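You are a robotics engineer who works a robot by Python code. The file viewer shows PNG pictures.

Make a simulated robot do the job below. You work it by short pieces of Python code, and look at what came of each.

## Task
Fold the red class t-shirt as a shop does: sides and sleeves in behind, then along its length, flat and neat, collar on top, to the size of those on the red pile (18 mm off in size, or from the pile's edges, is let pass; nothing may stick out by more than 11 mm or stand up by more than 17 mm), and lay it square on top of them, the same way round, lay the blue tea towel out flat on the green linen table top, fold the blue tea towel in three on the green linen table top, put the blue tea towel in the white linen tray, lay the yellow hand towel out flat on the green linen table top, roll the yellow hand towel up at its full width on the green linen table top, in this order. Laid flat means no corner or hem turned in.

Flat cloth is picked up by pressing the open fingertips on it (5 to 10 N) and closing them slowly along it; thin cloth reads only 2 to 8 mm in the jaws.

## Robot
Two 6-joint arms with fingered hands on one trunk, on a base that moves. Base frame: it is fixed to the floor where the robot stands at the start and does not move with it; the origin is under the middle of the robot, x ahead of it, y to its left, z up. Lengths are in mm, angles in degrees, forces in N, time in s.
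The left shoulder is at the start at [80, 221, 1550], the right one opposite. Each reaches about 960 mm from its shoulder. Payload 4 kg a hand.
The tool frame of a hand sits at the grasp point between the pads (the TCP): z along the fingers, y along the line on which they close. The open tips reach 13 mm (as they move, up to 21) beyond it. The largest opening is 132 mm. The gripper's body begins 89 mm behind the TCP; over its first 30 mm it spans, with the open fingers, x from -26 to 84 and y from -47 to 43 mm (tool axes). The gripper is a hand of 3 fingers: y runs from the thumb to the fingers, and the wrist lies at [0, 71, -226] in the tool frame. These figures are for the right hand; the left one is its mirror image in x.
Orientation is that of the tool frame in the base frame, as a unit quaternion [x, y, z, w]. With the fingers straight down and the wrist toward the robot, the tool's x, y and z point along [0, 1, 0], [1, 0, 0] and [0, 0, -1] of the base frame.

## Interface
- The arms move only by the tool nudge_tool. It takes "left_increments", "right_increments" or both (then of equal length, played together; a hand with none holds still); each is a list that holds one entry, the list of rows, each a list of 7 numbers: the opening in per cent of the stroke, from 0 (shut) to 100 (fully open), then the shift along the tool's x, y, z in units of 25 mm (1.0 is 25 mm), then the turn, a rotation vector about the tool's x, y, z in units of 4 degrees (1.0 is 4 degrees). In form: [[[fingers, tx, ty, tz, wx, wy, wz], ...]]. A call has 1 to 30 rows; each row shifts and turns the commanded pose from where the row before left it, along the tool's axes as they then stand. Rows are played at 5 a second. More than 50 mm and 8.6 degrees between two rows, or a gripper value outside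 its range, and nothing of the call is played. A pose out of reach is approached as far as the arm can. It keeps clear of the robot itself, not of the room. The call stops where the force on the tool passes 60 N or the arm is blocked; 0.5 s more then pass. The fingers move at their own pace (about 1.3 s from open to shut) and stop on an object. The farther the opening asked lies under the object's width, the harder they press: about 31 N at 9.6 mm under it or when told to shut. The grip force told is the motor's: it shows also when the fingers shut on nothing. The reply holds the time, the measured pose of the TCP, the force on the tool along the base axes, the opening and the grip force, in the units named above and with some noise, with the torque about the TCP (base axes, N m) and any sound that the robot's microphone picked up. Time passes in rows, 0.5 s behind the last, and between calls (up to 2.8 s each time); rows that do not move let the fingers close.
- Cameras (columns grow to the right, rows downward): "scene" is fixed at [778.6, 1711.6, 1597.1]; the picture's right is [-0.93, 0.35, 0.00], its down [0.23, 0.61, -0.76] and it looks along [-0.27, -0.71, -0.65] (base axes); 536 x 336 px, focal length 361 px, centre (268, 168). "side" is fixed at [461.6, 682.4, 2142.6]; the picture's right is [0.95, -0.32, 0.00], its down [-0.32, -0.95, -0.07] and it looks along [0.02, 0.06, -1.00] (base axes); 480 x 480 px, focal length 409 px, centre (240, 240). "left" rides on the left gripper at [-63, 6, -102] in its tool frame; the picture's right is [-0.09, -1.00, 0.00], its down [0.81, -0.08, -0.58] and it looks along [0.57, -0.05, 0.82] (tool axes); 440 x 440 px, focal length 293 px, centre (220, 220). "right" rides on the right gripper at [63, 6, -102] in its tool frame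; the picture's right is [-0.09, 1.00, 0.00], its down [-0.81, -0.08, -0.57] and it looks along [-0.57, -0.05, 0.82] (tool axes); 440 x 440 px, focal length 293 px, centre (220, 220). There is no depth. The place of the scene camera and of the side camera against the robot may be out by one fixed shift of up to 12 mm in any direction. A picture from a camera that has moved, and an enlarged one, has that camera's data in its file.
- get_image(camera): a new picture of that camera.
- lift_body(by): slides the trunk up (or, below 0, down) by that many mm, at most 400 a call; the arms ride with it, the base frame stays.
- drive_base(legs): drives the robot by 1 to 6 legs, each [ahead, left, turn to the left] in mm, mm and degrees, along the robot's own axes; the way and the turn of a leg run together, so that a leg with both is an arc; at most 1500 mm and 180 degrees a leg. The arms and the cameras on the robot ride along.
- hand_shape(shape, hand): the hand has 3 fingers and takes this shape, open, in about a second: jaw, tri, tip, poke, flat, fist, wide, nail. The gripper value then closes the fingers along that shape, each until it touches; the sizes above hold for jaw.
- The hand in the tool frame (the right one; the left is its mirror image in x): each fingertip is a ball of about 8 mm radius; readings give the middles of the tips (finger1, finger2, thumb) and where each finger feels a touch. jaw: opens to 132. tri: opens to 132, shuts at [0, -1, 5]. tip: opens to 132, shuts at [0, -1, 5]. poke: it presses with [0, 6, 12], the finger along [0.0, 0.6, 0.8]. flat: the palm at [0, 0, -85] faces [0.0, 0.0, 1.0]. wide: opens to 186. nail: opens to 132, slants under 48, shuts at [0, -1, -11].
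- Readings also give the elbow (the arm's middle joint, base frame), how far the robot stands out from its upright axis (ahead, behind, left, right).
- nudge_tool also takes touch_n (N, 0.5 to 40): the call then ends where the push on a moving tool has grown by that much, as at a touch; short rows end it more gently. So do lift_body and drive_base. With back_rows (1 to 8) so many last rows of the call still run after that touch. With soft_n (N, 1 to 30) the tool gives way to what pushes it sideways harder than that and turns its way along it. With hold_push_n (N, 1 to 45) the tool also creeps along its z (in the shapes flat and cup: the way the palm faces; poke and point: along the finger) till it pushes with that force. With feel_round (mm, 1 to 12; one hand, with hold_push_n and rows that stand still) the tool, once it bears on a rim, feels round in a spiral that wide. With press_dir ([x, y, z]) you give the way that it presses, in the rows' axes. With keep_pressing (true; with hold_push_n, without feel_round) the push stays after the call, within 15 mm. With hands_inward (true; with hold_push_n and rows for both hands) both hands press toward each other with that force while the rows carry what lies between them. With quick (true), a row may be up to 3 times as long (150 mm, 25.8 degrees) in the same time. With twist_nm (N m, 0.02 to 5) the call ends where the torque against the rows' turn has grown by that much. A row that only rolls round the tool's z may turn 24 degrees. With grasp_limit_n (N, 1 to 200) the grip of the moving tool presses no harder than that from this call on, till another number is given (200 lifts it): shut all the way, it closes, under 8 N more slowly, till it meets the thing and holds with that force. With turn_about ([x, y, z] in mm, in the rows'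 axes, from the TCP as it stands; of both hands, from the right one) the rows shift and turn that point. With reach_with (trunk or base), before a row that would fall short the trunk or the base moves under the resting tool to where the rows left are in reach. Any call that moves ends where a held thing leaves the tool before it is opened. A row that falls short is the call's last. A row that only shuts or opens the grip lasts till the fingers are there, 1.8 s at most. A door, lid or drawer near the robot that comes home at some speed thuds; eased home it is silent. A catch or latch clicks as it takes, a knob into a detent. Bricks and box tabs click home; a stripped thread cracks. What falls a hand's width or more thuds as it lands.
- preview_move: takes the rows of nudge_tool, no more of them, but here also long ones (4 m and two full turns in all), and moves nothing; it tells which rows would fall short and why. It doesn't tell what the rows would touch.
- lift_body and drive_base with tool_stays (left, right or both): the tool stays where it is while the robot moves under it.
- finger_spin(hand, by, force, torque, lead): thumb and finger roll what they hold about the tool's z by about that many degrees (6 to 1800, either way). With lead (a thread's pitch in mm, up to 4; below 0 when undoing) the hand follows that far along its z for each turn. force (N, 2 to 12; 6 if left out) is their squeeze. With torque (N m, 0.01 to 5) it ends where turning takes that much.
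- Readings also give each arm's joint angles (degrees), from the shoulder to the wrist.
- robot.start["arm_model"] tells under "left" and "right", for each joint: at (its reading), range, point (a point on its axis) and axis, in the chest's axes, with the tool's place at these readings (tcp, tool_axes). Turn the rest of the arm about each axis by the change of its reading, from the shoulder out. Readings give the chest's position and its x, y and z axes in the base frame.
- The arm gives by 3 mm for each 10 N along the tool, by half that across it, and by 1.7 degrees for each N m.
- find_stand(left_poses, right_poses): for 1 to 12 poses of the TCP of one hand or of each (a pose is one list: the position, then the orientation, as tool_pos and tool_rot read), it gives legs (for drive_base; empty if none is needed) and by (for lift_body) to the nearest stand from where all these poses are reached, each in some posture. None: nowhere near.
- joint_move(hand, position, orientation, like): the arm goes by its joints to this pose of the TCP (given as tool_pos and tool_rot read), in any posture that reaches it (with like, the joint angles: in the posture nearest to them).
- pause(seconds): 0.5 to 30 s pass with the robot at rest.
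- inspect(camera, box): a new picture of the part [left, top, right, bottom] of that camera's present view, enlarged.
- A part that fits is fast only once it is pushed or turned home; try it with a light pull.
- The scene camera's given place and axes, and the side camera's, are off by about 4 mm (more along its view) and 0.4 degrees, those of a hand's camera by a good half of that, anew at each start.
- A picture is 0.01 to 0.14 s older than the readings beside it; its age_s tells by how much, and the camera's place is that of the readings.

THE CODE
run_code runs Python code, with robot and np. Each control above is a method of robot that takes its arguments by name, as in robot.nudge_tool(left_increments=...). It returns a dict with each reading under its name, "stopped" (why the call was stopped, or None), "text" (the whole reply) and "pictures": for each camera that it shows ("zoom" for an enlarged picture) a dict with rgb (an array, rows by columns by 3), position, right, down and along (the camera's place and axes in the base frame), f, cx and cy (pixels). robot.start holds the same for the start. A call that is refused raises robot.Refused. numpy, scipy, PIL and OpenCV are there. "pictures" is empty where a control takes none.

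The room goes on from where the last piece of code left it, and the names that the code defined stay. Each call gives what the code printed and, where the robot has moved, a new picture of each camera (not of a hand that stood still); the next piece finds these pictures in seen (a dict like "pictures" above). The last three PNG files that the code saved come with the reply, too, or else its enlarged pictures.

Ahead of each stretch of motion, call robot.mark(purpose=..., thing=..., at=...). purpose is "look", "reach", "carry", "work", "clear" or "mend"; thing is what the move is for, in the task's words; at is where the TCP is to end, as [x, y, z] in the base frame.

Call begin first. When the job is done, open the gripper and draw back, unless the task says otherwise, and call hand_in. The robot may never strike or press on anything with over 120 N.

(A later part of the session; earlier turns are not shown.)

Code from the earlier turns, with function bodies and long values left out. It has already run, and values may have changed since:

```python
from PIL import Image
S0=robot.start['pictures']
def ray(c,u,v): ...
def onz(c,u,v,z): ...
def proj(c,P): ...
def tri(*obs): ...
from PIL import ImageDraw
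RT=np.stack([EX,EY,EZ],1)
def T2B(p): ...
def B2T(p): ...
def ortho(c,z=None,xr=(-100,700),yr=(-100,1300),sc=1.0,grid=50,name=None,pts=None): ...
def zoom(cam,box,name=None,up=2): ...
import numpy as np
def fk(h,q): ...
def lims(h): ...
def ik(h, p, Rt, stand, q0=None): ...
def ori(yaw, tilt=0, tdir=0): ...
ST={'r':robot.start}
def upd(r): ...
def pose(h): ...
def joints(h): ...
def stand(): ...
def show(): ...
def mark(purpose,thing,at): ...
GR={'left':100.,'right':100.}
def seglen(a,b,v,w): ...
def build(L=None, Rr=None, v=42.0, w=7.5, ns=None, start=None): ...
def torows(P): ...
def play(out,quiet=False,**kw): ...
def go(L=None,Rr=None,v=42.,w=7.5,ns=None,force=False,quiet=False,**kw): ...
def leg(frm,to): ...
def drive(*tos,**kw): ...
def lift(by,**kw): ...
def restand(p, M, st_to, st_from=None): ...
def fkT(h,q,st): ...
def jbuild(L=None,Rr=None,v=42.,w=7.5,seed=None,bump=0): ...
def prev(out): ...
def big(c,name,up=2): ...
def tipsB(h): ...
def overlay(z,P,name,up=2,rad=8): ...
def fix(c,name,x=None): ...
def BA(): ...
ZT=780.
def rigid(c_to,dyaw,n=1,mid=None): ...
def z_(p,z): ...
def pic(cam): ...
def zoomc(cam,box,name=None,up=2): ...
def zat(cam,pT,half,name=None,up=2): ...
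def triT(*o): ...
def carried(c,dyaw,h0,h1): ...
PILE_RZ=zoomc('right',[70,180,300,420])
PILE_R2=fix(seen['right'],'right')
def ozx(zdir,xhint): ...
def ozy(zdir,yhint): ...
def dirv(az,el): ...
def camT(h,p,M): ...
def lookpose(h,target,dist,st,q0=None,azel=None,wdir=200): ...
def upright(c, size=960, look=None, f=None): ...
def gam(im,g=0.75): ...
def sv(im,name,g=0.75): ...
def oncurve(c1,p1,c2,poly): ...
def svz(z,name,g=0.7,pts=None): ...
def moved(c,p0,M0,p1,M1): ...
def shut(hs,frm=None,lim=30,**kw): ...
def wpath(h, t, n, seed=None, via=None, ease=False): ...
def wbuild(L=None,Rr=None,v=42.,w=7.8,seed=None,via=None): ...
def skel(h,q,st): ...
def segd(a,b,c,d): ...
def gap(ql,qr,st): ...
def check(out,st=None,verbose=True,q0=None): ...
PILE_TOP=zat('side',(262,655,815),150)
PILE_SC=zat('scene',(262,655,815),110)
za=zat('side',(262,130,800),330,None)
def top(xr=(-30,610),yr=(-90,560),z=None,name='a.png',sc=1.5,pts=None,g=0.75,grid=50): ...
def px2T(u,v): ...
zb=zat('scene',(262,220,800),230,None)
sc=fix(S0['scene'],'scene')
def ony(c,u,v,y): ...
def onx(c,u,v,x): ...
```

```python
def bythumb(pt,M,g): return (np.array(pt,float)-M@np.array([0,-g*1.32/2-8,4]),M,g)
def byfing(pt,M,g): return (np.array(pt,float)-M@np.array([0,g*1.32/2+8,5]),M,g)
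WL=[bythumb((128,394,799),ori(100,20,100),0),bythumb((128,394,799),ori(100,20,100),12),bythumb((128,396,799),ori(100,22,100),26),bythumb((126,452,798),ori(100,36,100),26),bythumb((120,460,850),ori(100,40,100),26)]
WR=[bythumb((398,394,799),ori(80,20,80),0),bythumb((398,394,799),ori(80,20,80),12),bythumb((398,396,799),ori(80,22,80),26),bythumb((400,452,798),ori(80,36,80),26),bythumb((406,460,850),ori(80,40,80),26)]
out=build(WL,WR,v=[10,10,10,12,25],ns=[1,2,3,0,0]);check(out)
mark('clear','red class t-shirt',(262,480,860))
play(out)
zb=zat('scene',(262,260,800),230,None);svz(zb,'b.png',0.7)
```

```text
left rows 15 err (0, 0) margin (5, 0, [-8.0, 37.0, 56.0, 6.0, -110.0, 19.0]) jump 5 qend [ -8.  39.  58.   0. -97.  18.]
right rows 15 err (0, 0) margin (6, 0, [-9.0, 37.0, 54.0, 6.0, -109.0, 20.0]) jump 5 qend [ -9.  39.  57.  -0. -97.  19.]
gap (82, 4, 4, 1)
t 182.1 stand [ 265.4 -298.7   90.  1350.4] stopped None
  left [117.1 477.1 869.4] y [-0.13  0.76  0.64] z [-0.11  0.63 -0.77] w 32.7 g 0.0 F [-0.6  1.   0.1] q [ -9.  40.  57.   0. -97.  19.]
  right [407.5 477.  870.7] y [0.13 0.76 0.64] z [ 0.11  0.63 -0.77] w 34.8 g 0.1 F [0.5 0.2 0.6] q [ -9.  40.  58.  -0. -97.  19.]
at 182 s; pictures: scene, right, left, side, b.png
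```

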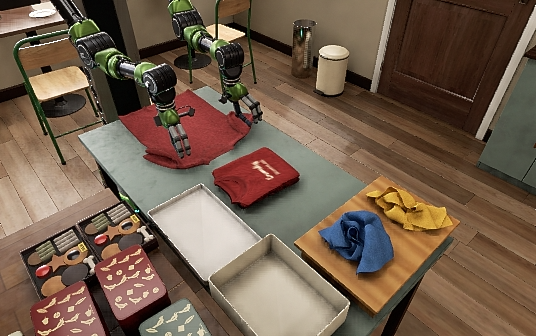

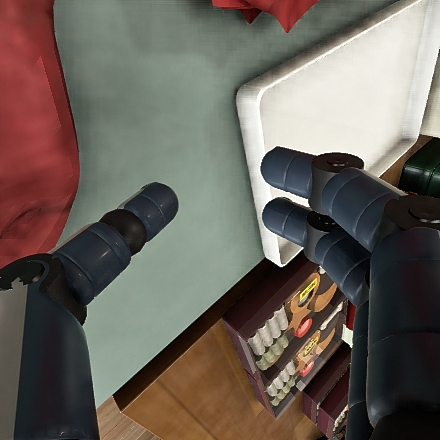

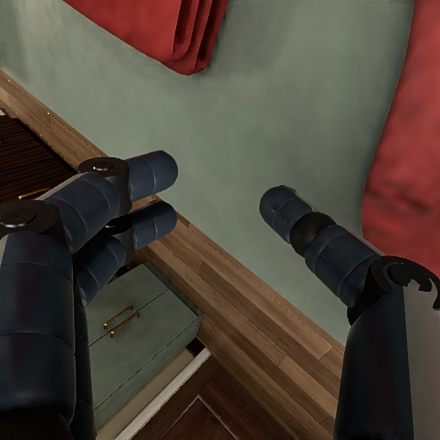

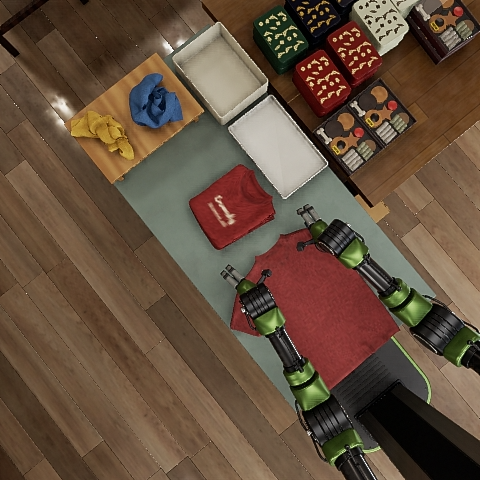

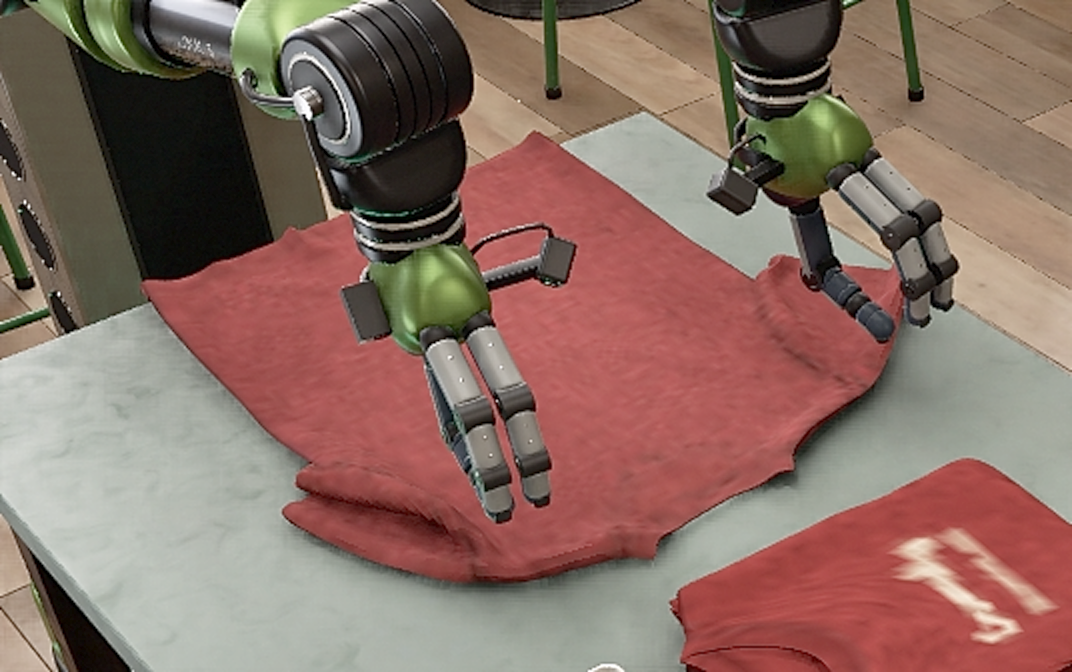

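```python
top()
zb=zat('scene',(262,230,790),250,None)
ortho(zb,z=786,xr=(-30,610),yr=(-90,560),sc=1.5,name='b.png')
z2=zat('scene',(470,330,790),75,None);svz(z2,'c.png',0.7)
```

```text
at 182 s; pictures: a.png, b.png, c.png
```

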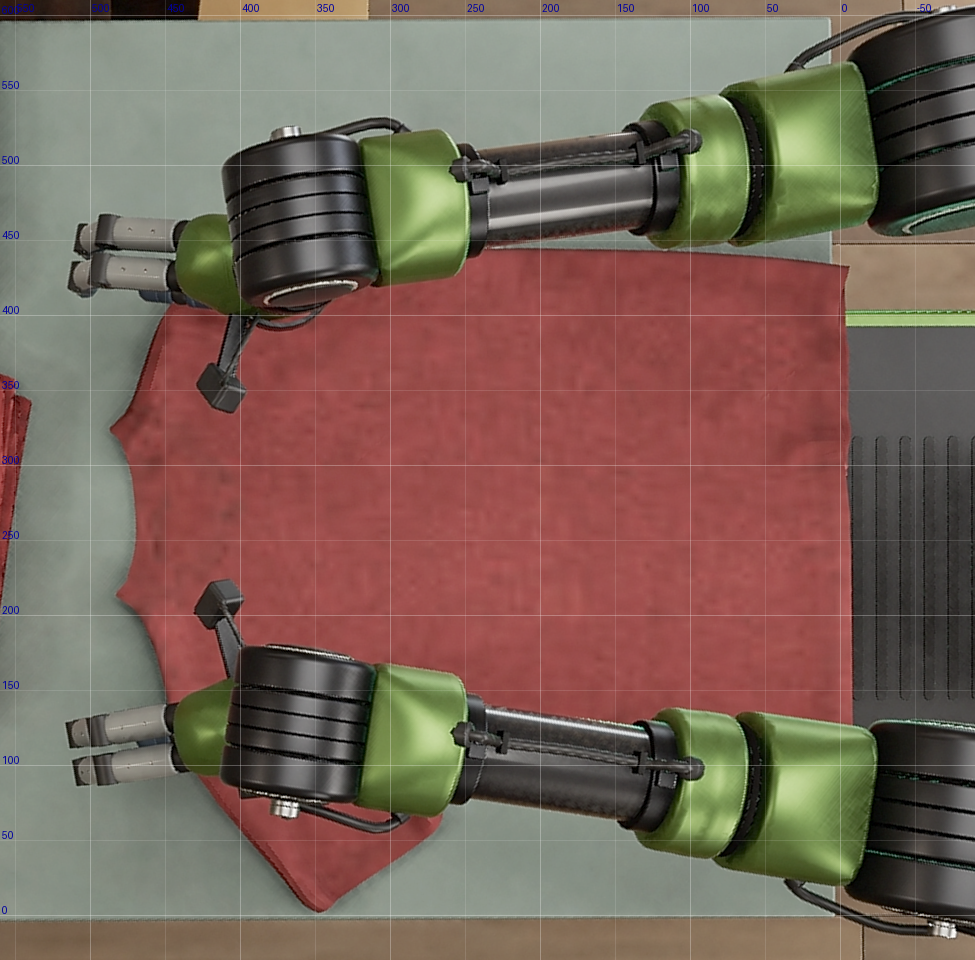

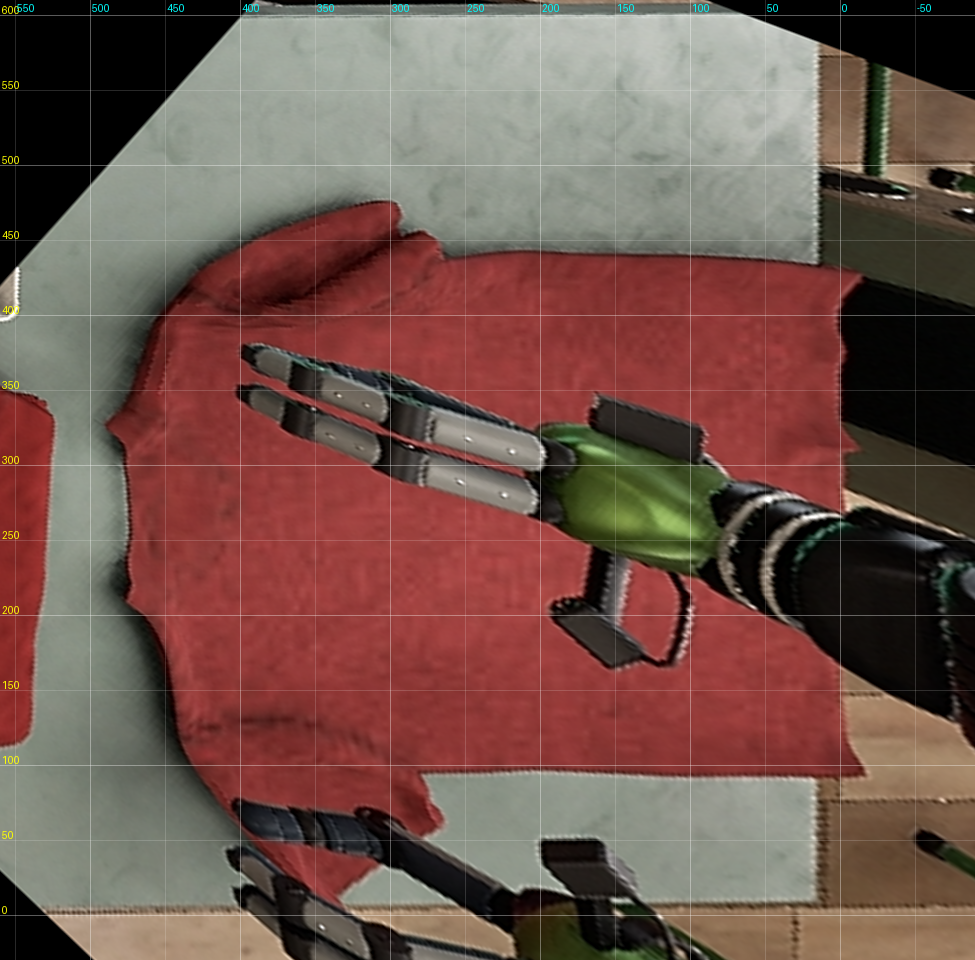

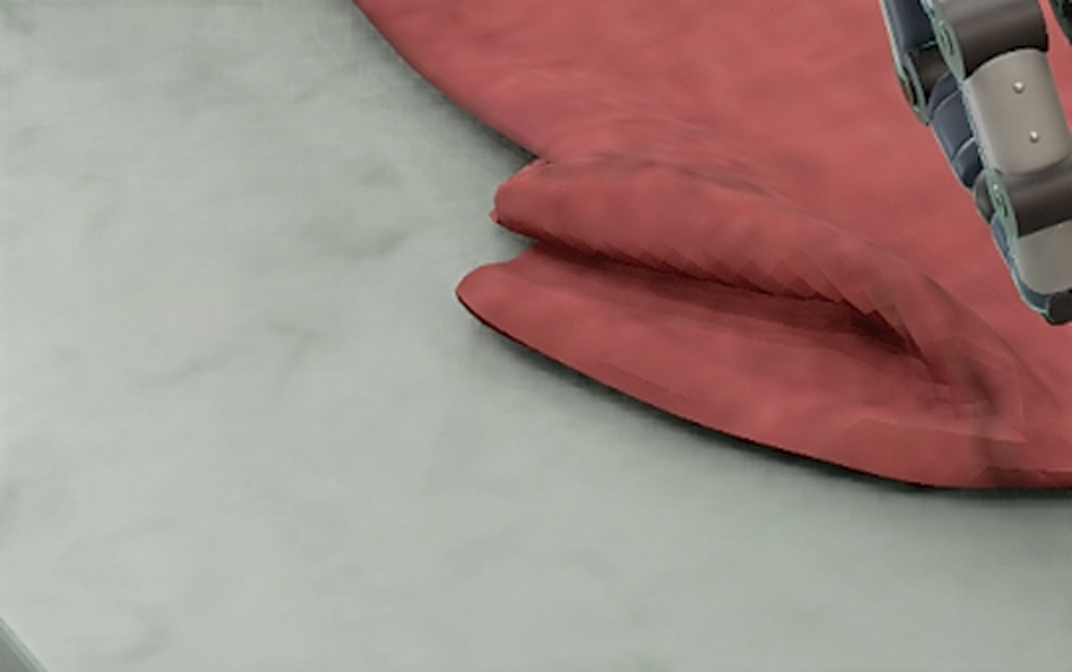

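```python
zp=zat('side',(262,655,815),190)
ortho(zp,z=815,xr=(110,410),yr=(510,810),sc=3,name='a.png',grid=50)
ortho(PILE_R2,z=815,xr=(110,410),yr=(510,810),sc=3,name='b.png',grid=50)
svz(PILE_RZ,'c.png')
print(triT((PILE_TOP,443*2,195*2),(PILE_SC,76*2,214*2),(PILE_RZ,288*2,36*2)),triT((PILE_TOP,345*2,57*2),(PILE_SC,160*2,307*2)))
print('print',triT((PILE_TOP,160*2,195*2),(PILE_SC,352*2,188*2),(PILE_RZ,135*2,265*2)),triT((PILE_TOP,120*2,235*2),(PILE_SC,385*2,168*2),(PILE_RZ,140*2,325*2)))
```

```text
(array([379.6, 598. , 809.6]), [1.6, 1.4, 2.4]) (array([388.2, 705.2, 812.8]), [2.1, 2.1])
print (array([240.2, 707.5, 816.6]), [2.7, 5.5, 6.4]) (array([204.9, 705.7, 817.1]), [0.3, 0.4, 0.5])
at 182 s; pictures: a.png, b.png, c.png
```

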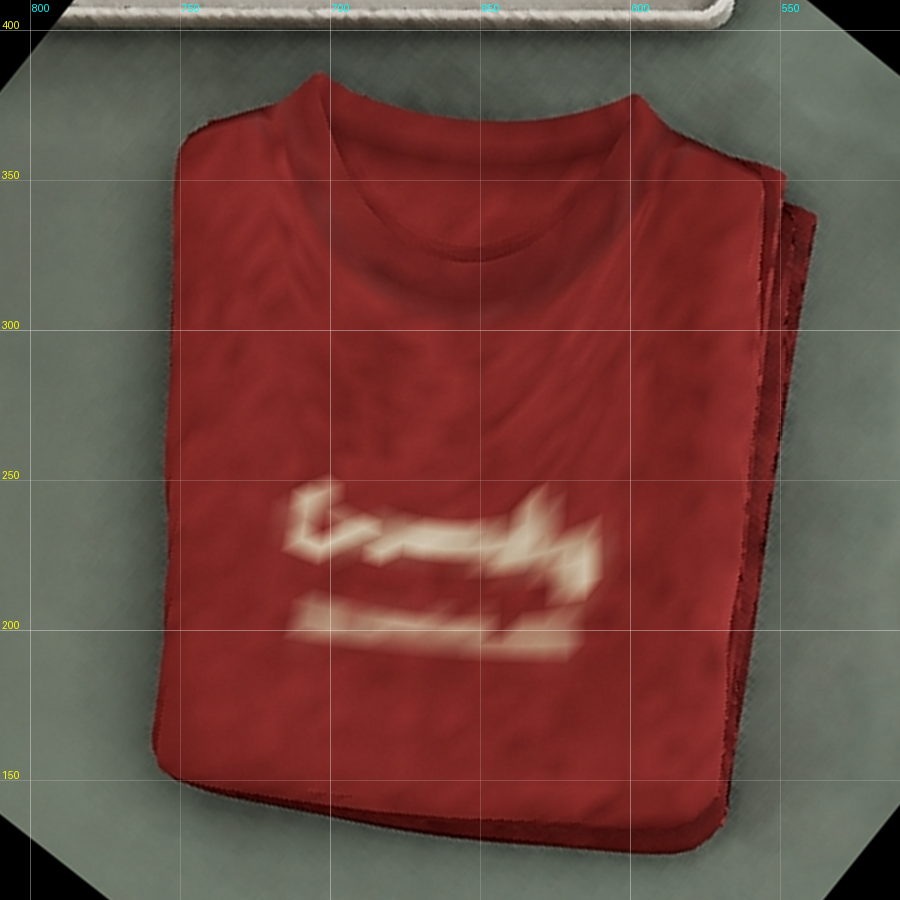

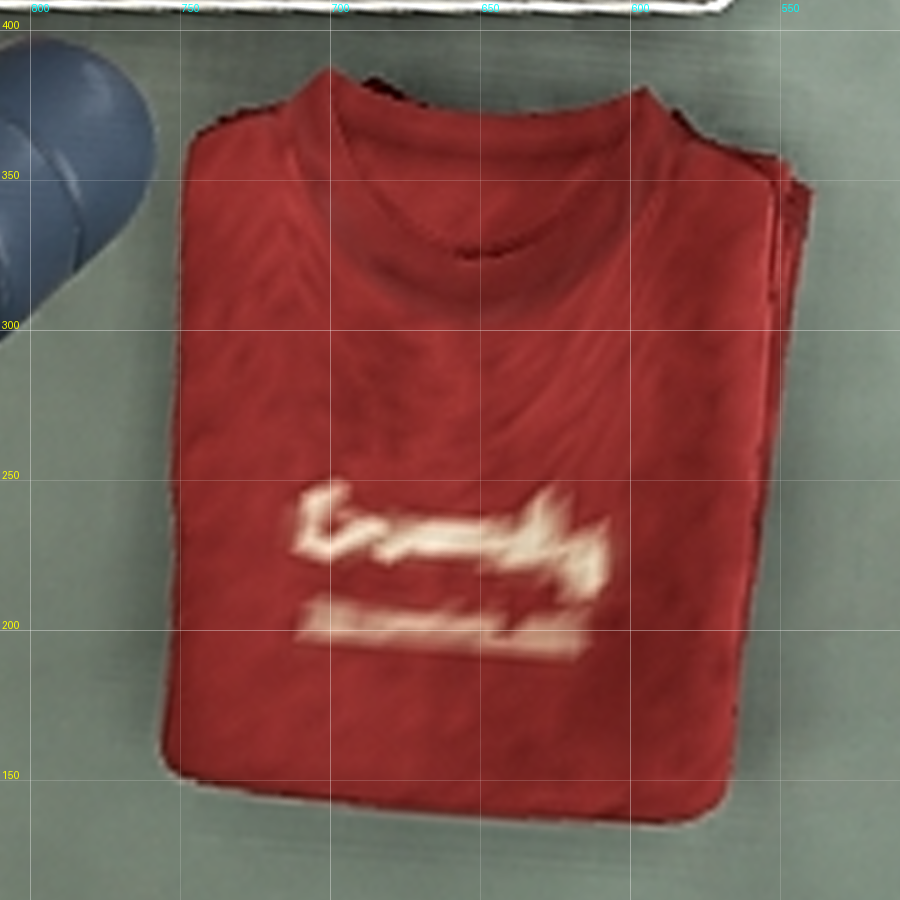

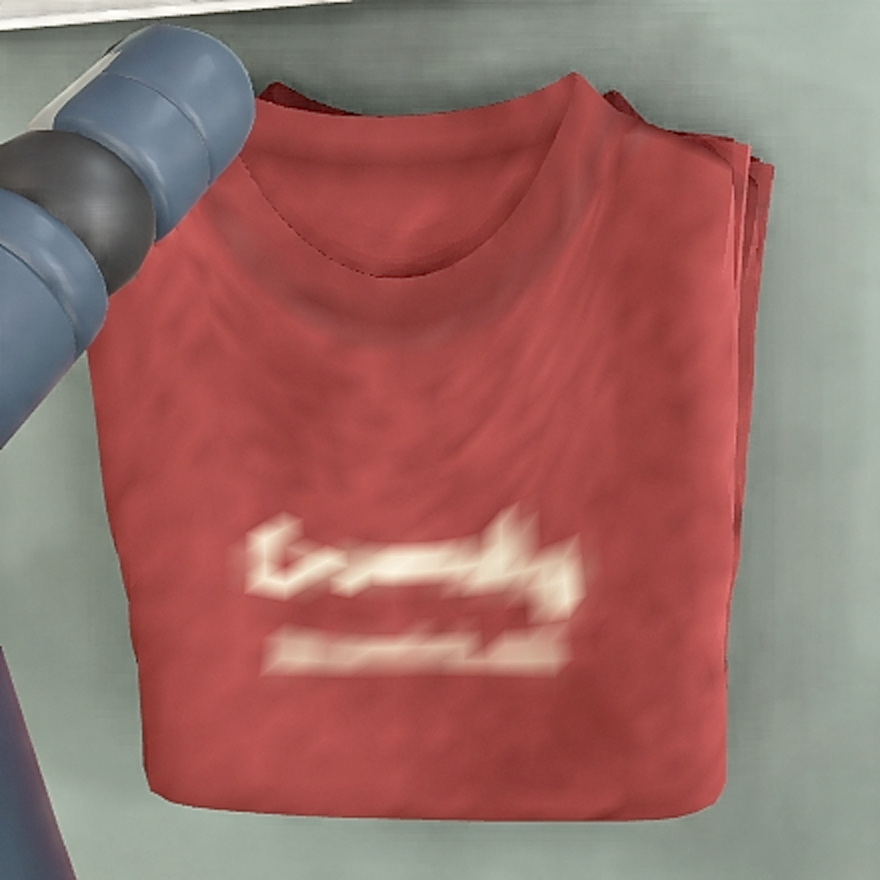

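```python
def feas(st,seq,verbose=False):
    # seq: list of (poseL,poseR); returns worst error, margin, gap
    q={'left':None,'right':None};E=0;Mg=999;G=999;Q=[]
    for pl_,pr_ in seq:
        for h,t in(('left',pl_),('right',pr_)):
            if q[h] is None:
                s_=1 if h=='left' else -1
                yaw=np.degrees(np.arctan2(t[1][1,1],t[1][0,1]))-st[2];yaw=(yaw*s_+180)%360-180
                q0=[0,20,80,30*np.sin(np.radians(yaw)),-80,np.clip(yaw,-160,160)]
            else: q0=q[h]
            q[h],e,m=ik(h,t[0],t[1],st,q0);E=max(E,e);Mg=min(Mg,m)
        G=min(G,gap(q['left'],q['right'],st)[0]);Q.append((q['left'].round(),q['right'].round()))
    if verbose:
        for x in Q: print(x)
    return float(E),round(Mg),G
def O_(p,yaw,t=0): return (np.array(p,float),ori(yaw,t,yaw))
sleeveA=[O_((470,315,793),10,5),O_((510,345,830),30,10),O_((366,345,920),0,25),O_((225,345,805),-35,40)]
hemA=[O_((436,35,793),0,5),O_((430,35,810),0,10),O_((366,35,850),0,25),O_((310,35,800),0,40)]
sleeveB=[O_((20,345,793),175,5),O_((35,345,840),175,10),O_((170,345,920),180,25),O_((311,345,810),190,40)]
hemB=[O_((100,35,793),180,5),O_((106,35,810),180,10),O_((170,35,850),180,25),O_((226,35,800),180,40)]
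res=[]
for bx in (265,340,420):
  for by in (-300,-380):
    for hd in (70,90):
      for cz in (1350,1450):
        res.append((feas((bx,by,hd,cz),list(zip(sleeveA,hemA))),bx,by,hd,cz))
for r_ in sorted(res,key=lambda r:(round(r[0][0]),-r[0][2]))[:8]: print('A right end',r_)
res=[]
for bx in (110,190,265):
  for by in (-300,-380):
    for hd in (90,110):
      for cz in (1350,1450):
        res.append((feas((bx,by,hd,cz),list(zip(hemB,sleeveB))),bx,by,hd,cz))
for r_ in sorted(res,key=lambda r:(round(r[0][0]),-r[0][2]))[:8]: print('B right end',r_)
```

```text
A right end ((0.0, 9, -48), 420, -300, 70, 1450)
A right end ((0.0, 2, -62), 420, -380, 70, 1350)
A right end ((22.9, 0, -55), 340, -300, 70, 1350)
A right end ((28.3, 0, -88), 420, -300, 70, 1350)
A right end ((29.0, 10, -24), 420, -380, 70, 1450)
A right end ((46.1, 0, 75), 420, -300, 90, 1450)
A right end ((48.5, 0, 71), 265, -380, 70, 1350)
A right end ((47.6, 10, -27), 420, -380, 90, 1350)
B right end ((6.1, 9, -49), 110, -300, 110, 1450)
B right end ((10.7, 2, -61), 110, -380, 110, 1350)
B right end ((19.3, 1, -57), 110, -300, 90, 1350)
B right end ((21.5, 0, -104), 110, -300, 110, 1350)
B right end ((23.7, 0, -53), 190, -300, 110, 1350)
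B right end ((27.8, 0, -3), 265, -300, 110, 1350)
B right end ((45.9, 0, 70), 110, -380, 110, 1450)
B right end ((54.3, 0, 73), 110, -300, 90, 1450)
at 182 s; pictures: none, as the robot has not moved
```

```python
def search(seq,xs,ys,hs,zs,n=6,tag=''):
    res=[(feas((bx,by,hd,cz),seq),bx,by,hd,cz) for bx in xs for by in ys for hd in hs for cz in zs]
    res.sort(key=lambda r:(round(r[0][0]/3),-min(r[0][1],20)-min(r[0][2],60)/3))
    for r_ in res[:n]: print(tag,r_)
    return res
sleeveA=[O_((470,315,793),10,12),O_((510,345,830),25,22),O_((366,345,920),0,35),O_((225,345,805),-30,42)]
hemA=[O_((436,35,793),0,12),O_((430,35,810),0,18),O_((366,35,850),0,30),O_((310,35,800),0,42)]
_=search(list(zip(sleeveA,hemA)),(-280,-180),(200,290,380),(0,-15),(1350,1400,1450),tag='A')
for yl,yr in ((155,-155),(165,165),(-160,-160)):
    sleeveB=[O_((20,345,793),yl,5),O_((35,345,840),yl,10),O_((170,345,920),yl,25),O_((311,345,810),yl,40)]
    hemB=[O_((100,35,793),yr,5),O_((106,35,810),yr,10),O_((170,35,850),yr,25),O_((226,35,800),yr,40)]
    _=search(list(zip(sleeveB,hemB)),(-400,-300),(100,200,300),(0,),(1350,1450),n=3,tag='B %d %d'%(yl,yr))
```

```text
A ((8.1, 3, 105), -180, 200, 0, 1450)
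A ((12.6, 0, 106), -180, 290, 0, 1400)
A ((13.2, 0, 107), -180, 380, -15, 1400)
A ((15.6, 0, 106), -180, 200, 0, 1400)
A ((19.1, 2, 112), -180, 290, -15, 1450)
A ((17.6, 0, 107), -180, 200, -15, 1400)
B 155 -155 ((0.0, 2, 136), -300, 200, 0, 1350)
B 155 -155 ((20.2, 3, 137), -300, 200, 0, 1450)
B 155 -155 ((20.4, 0, 137), -300, 100, 0, 1450)
B 165 165 ((0.0, 5, 201), -300, 100, 0, 1350)
B 165 165 ((17.7, 8, 203), -300, 100, 0, 1450)
B 165 165 ((21.5, 0, 206), -300, 200, 0, 1350)
B -160 -160 ((0.0, 4, 177), -300, 300, 0, 1350)
B -160 -160 ((0.0, 2, 206), -300, 200, 0, 1350)
B -160 -160 ((17.2, 2, 208), -300, 200, 0, 1450)
at 182 s; pictures: none, as the robot has not moved
```

```python
def detail(st,seq):
    q={'left':None,'right':None}
    for pl_,pr_ in seq:
        o=[]
        for h,t in(('left',pl_),('right',pr_)):
            s_=1 if h=='left' else -1
            yaw=np.degrees(np.arctan2(t[1][1,1],t[1][0,1]))-st[2];yaw=(yaw*s_+180)%360-180
            q0=[0,20,80,30*np.sin(np.radians(yaw)),-80,np.clip(yaw,-160,160)] if q[h] is None else q[h]
            q[h],e,m=ik(h,t[0],t[1],st,q0);o.append((h[0],float(e),q[h].round().astype(int).tolist()))
        print(o,gap(q['left'],q['right'],st)[0])
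detail((-180,380,-10,1400),list(zip(sleeveA,hemA)))
def P_(p,yaw,t=0,td=0): return (np.array(p,float),ori(yaw,t,td))
print()
sA=[P_((470,315,793),185,0),P_((510,345,830),190,15),P_((366,345,920),170,25),P_((225,345,805),145,30)]
hA_=[P_((436,35,793),-170,0),P_((430,35,810),-170,10),P_((366,35,850),-170,20),P_((310,35,800),-170,30)]
for st in [(-280,100,0,1350),(-280,250,0,1350),(-180,380,0,1350)]: detail(st,list(zip(sA,hA_)));print()
```

```text
[('l', 0.0, [-15, 47, 25, 16, -95, 33]), ('r', 0.0, [0, 44, 30, -5, -102, -10])] 106
[('l', 0.0, [-14, 40, 45, 14, -96, 49]), ('r', 0.0, [1, 33, 53, -4, -108, -12])] 154
[('l', 11.2, [-24, 8, 106, 3, -115, 35]), ('r', 0.0, [4, 13, 89, -3, -112, -14])] 141
[('l', 0.0, [-33, -17, 111, 0, -93, 13]), ('r', 0.0, [8, -2, 97, 1, -93, -17])] 198

[('l', 0.0, [-1, 37, 49, -5, -47, -172]), ('r', 29.8, [-12, 34, 54, 8, -48, 172])] 194
[('l', 0.0, [1, 34, 57, -9, -37, -166]), ('r', 30.8, [-12, 25, 69, 7, -44, 172])] 227
[('l', 54.4, [-3, 5, 108, -13, -46, -172]), ('r', 36.6, [-14, 9, 95, 5, -44, 172])] 207
[('l', 84.2, [-9, -24, 108, -34, -10, -172]), ('r', 38.8, [-16, -4, 97, 5, -23, 172])] 201

[('l', 0.0, [-15, 43, 38, -18, -45, -152]), ('r', 0.0, [0, 30, 62, 8, -53, 167])] 178
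[('l', 0.0, [-13, 37, 52, -27, -39, -142]), ('r', 0.0, [0, 22, 75, 9, -48, 166])] 205
[('l', 6.2, [-16, 8, 106, -12, -51, -172]), ('r', 0.0, [0, 7, 99, 9, -47, 166])] 213
[('l', 33.7, [-27, -18, 109, -27, -24, -172]), ('r', 0.0, [1, -7, 101, 16, -26, 157])] 201

[('l', 0.0, [-30, 32, 58, -26, -59, -138]), ('r', 0.0, [16, 16, 83, 18, -64, 151])] 174
[('l', 0.0, [-29, 27, 68, -37, -53, -129]), ('r', 0.0, [18, 9, 93, 23, -57, 147])] 205
[('l', 0.0, [-38, 4, 112, -33, -59, -152]), ('r', 0.0, [23, -4, 111, 31, -56, 141])] 204
[('l', 0.0, [-53, -18, 112, -44, -40, -149]), ('r', 0.0, [30, -17, 110, 55, -43, 114])] 168
at 182 s; pictures: none, as the robot has not moved
```

```python
stA=(-185,390,0,1350)
a_=restand((455,315,940),ori(185,5,0),stA);b_=restand((420,30,940),ori(-180,5,0),stA)
out=wbuild(a_+(30,),b_+(30,),seed={'left':[-30,30,60,-26,-59,-138],'right':[16,16,83,18,-64,151]})
if check(out):
    mark('reach','red class t-shirt, far sleeve and hem corner',(440,170,800))
    play(out,quiet=True)
    drive((150,-490,85),(-430,-380,45),(-560,150,5))
    top(xr=(-30,610),yr=(-60,560))
```

```text
left rows 27 err (0, 0) margin (18, 0, [-8.0, 39.0, 57.0, 0.0, -97.0, 18.0]) jump 6 qend [ -33.   31.   83.  -26.  -77. -145.]
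right rows 27 err (0, 0) margin (7, 27, [17.0, 17.0, 106.0, 12.0, -80.0, 165.0]) jump 5 qend [ 17.  17. 106.  12. -80. 165.]
gap (92, 4, 4, 1)
t 196.5 stand [-542.6  155.     3.9 1351. ] stopped None
  left [103.9 115.1 939.9] y [-0.98 -0.15 -0.09] z [ 0.09  0.01 -1.  ] w 36.2 g 0.1 F [0.2 0.5 0.1] q [ -33.   32.   82.  -26.  -77. -145.]
  right [  88.  -172.1  939.4] y [-0.99 -0.06 -0.09] z [ 0.09  0.01 -1.  ] w 38.8 g 0.1 F [-0.1 -0.7  0.2] q [ 18.  18. 106.  13. -80. 165.]
at 197 s; pictures: scene, right, left, side, a.png
```

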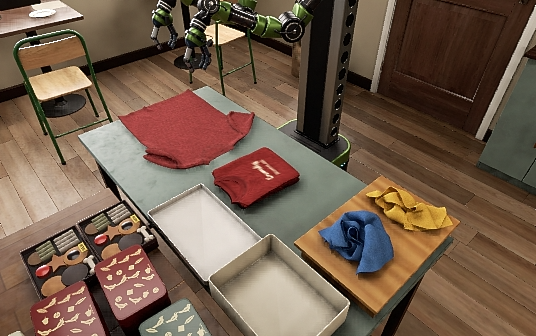

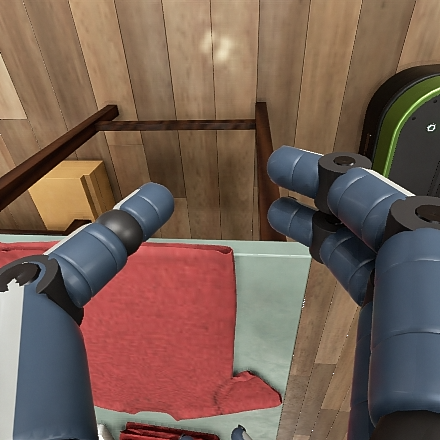

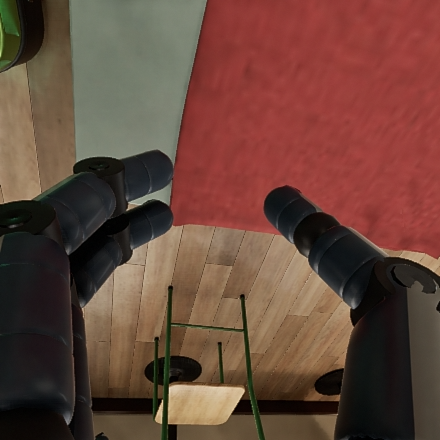

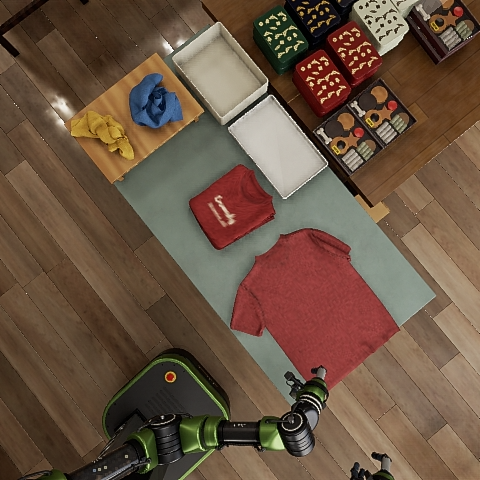

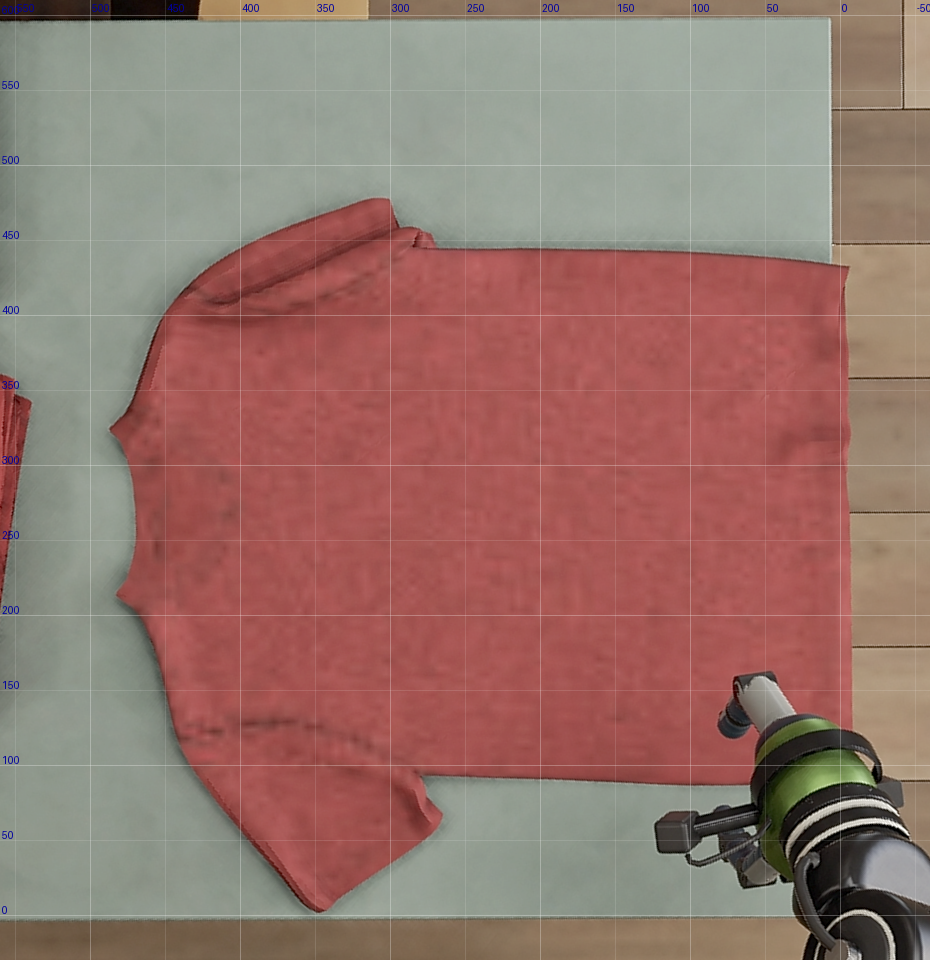

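```python
SHIRT_FLAT=ST['top']
drive((-400,385,0),(-185,392,0))
def edgegrasp(E,nout,inside,outside,outer,z=None,tilt=6):
    # E: point on the cloth's edge; nout: heading of the outward normal; outer: 'thumb' or 'fing' stands on the table outside
    n=dirv(nout,0);z=ZT if z is None else z
    yaw=nout+180 if outer=='thumb' else nout
    M=ori(yaw,tilt,nout+180);c=np.array([E[0],E[1],0.])+n*(outside-inside)/2+[0,0,z+2+8]
    return c-M@np.array([0,0,4.5]),M,(inside+outside-16)/1.32
gL=edgegrasp((473,327),17,26,11,'thumb');gR=edgegrasp((435,26),-4,32,11,'thumb')
print(gL[0],gL[2],gR[0],gR[2])
up=lambda g,h:(g[0]+[0,0,h],g[1],g[2])
out=build([up(gL,50),up(gL,22)],[up(gR,50),up(gR,22)],v=[35,15])
if check(out): play(out)
cl=pic('left');svz(cl,'a.png',0.7,[(473,327,784),(478,303,784),(466,350,784),(457,292,792),(430,350,792)])
cr=pic('right');svz(cr,'b.png',0.7,[(435,26,783),(437,50,783),(433,5,783),(441,100,783)])
```

```text
t 200.9 stand [-1.8300e+02  3.8810e+02 -6.0000e-01  1.3512e+03] stopped None
  left [456.6 300.3 940.2] y [-0.99 -0.07 -0.09] z [ 0.09  0.   -1.  ] w 36.2 g 0.1 F [ 0.3 -0.1 -1. ] q [ -33.   32.   82.  -26.  -77. -145.]
  right [418.2  16.6 940. ] y [-1.    0.02 -0.09] z [ 0.09  0.   -1.  ] w 38.8 g 0.1 F [0.5 0.5 0.1] q [ 18.  18. 106.  13. -80. 165.]
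[466.27753913 324.94473746 794.47534853] 15.909090909090908 [424.99480974  26.69963106 794.47534853] 20.454545454545453
left rows 5 err (0, 0) margin (27, 0, [-33.0, 32.0, 82.0, -26.0, -77.0, -145.0]) jump 8 qend [ -29.   37.   55.  -26.  -69. -129.]
right rows 5 err (0, 0) margin (3, 3, [15.0, 20.0, 87.0, 7.0, -74.0, 169.0]) jump 7 qend [ 15.  19.  84.   7. -69. 168.]
gap (167, 1, 1, 1)
t 202.4 stand [-1.8300e+02  3.8810e+02 -6.0000e-01  1.3512e+03] stopped None
  left [465.9 325.6 815.6] y [-0.95 -0.29  0.11] z [-0.1  -0.03 -0.99] w 21.8 g 0.1 F [-0.5  0.1 -0.3] q [ -29.   37.   56.  -26.  -70. -130.]
  right [426.3  27.  817. ] y [-0.99  0.07  0.1 ] z [-0.1   0.01 -0.99] w 27.6 g 0.1 F [-0.   0.5 -0.5] q [ 15.  19.  84.   7. -70. 168.]
at 202 s; pictures: scene, right, left, side, a.png, b.png
```

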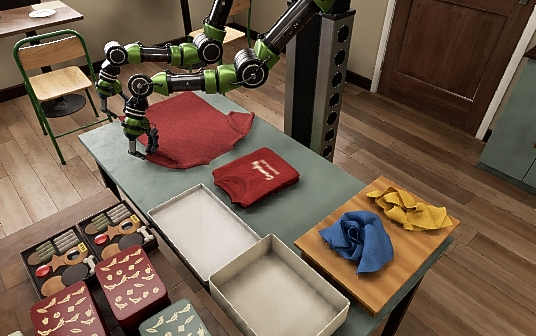

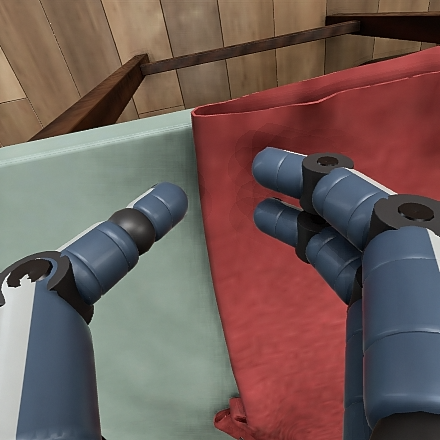

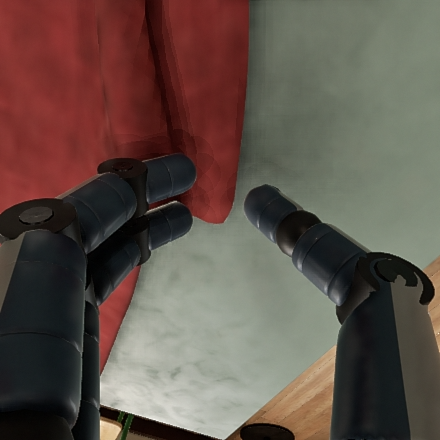

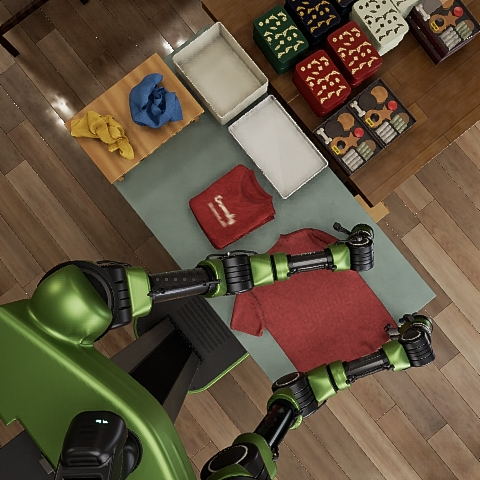

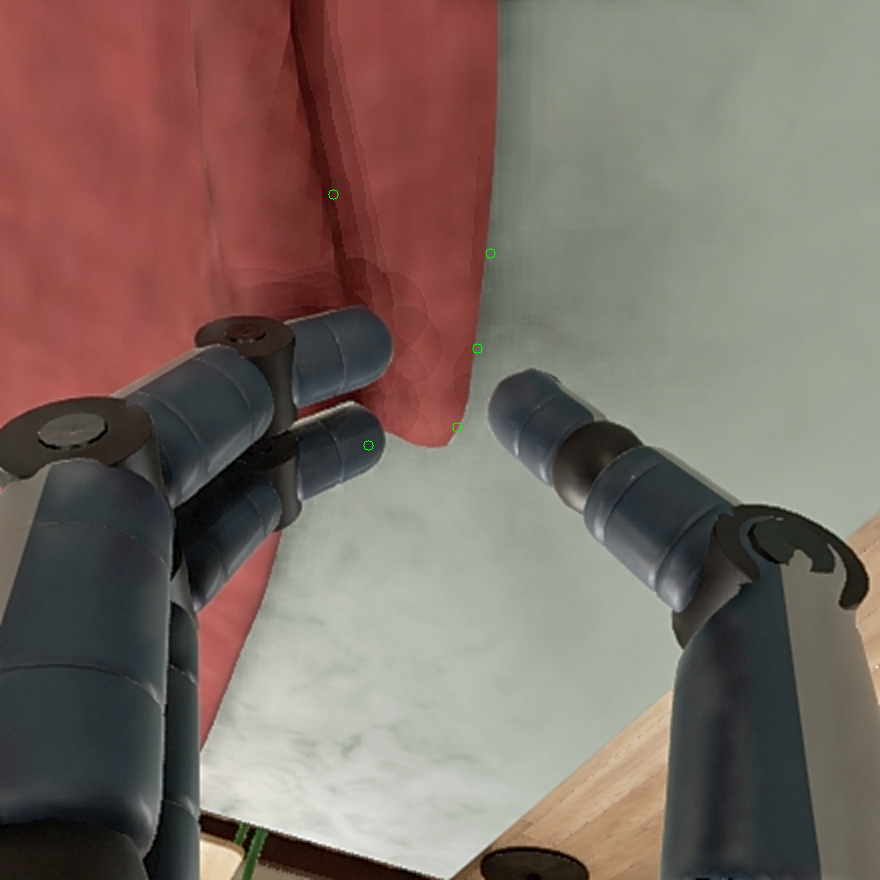

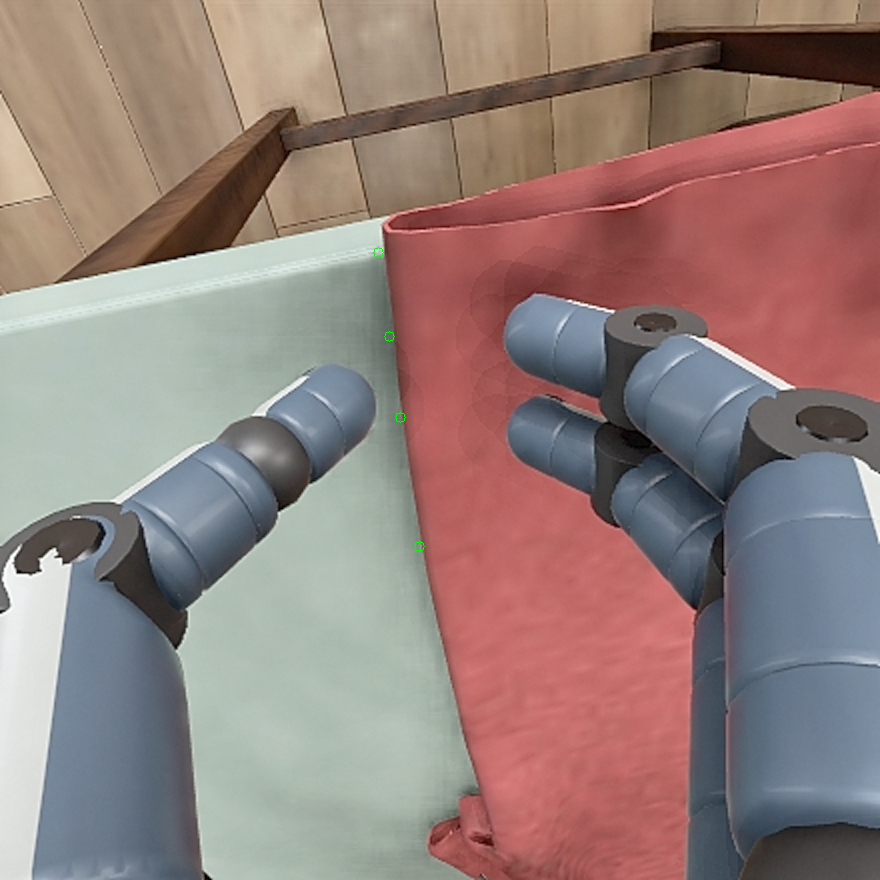

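```python
def pinch(G,outer,push=7,n=5,lim=30,still=0.0):
    # G: hand -> (pos,M,grip). The digit on the cloth stays put while the outer one sweeps in.
    go(**{('L' if h=='left' else 'Rr'):[(g[0]+[0,0,2.5],g[1],g[2])] for h,g in G.items()},v=11,quiet=True)
    rows={}
    for h,g in G.items():
        o=outer[h] if isinstance(outer,dict) else outer
        sg={'thumb':1,'fing':-1,'both':0}[o];w=g[2];half=w*1.32/2*(1-still)
        M=g[1];d=M[:,1].copy();d[2]=0;d/=np.linalg.norm(d);step=M.T@(d*sg*half/n)/25
        rows[h]=[[w,0,0,0,0,0,0]]*3+[[w*(1-(i+1)/n)]+[float(x) for x in step]+[0,0,0] for i in range(n)]+[[0,0,0,0,0,0,0]]*3
        GR[h]=0.
    r=upd(robot.nudge_tool(**{h+'_increments':[rows[h]] for h in rows},hold_push_n=push,grasp_limit_n=lim));show()
    for h in G: print(h,r[h+'_fingertips'],r.get(h+'_touch'))
    return r
r=pinch({'left':gL,'right':gR},'thumb')
```

```text
t 206.5 stand [-1.8300e+02  3.8810e+02 -6.0000e-01  1.3507e+03] stopped None
  left [456.7 321.2 792.2] y [-0.95 -0.3   0.11] z [-0.1  -0.03 -0.99] w 9.1 g 30.1 F [1.  1.6 8.2] q [ -30.   36.   52.  -27.  -66. -126.]
  right [411.6  28.6 791.9] y [-0.99  0.07  0.11] z [-0.11  0.01 -0.99] w 10.4 g 29.5 F [2.6 0.6 6.7] q [ 15.  17.  83.   7. -67. 167.]
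left [[-11.7, 5.7, 2.1], [11.4, 4.1, 2.0], [-0.3, -4.0, -0.7]] None
right [[11.2, 5.0, 1.6], [-13.0, 6.3, 2.3], [0.1, -5.2, -2.1]] None
at 207 s; pictures: scene, right, left, side
```

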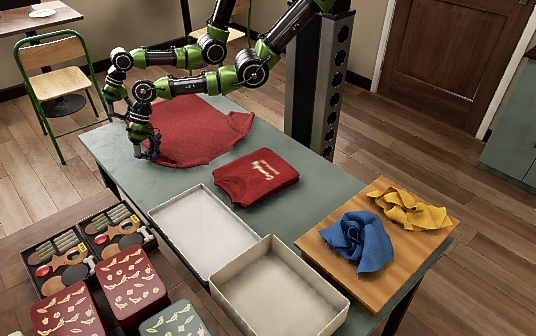

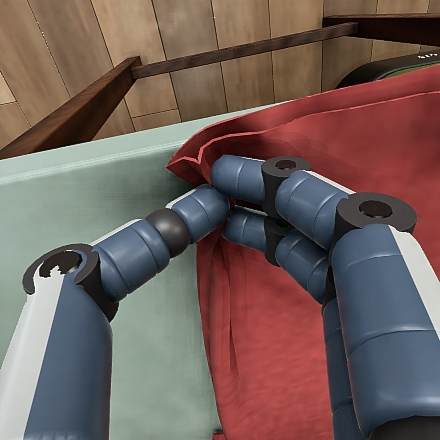

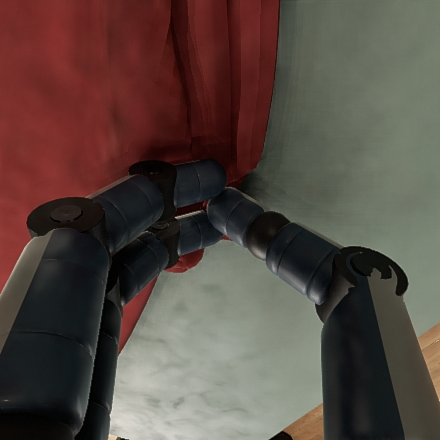

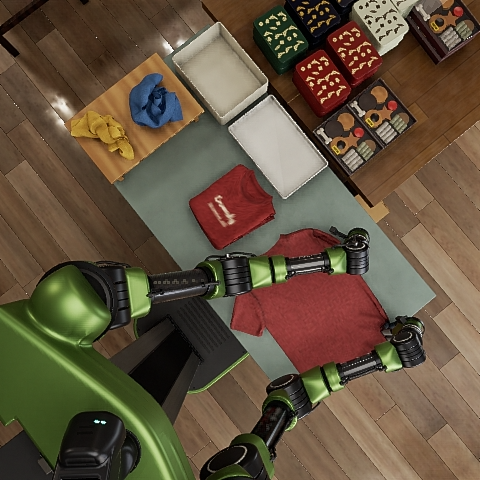

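```python
mark('work','red class t-shirt, fold the far side in',(270,170,805))
pl,Ml=pose('left');pr,Mr=pose('right')
go([(pl+[6,4,26],)],[(pr+[0,0,18],)],v=12)
svz(zoomc('left',[110,100,330,320]),'a.png',0.6);svz(zoomc('right',[110,100,330,320]),'b.png',0.7)
svz(zat('scene',(440,180,800),130),'c.png')
```

```text
t 207.7 stand [-1.8300e+02  3.8810e+02 -6.0000e-01  1.3511e+03] stopped None
  left [461.  327.4 814.8] y [-0.95 -0.3   0.11] z [-0.1  -0.03 -0.99] w 7.1 g 30.2 F [ 0.5 -0.3  0.8] q [ -29.   36.   57.  -26.  -70. -129.]
  right [410.2  28.9 805.7] y [-0.99  0.07  0.11] z [-0.11  0.   -0.99] w 9.8 g 30.2 F [-0.6 -0.3  0.1] q [ 15.  17.  86.   7. -69. 168.]
at 210 s; pictures: scene, right, left, side, a.png, b.png, c.png
```

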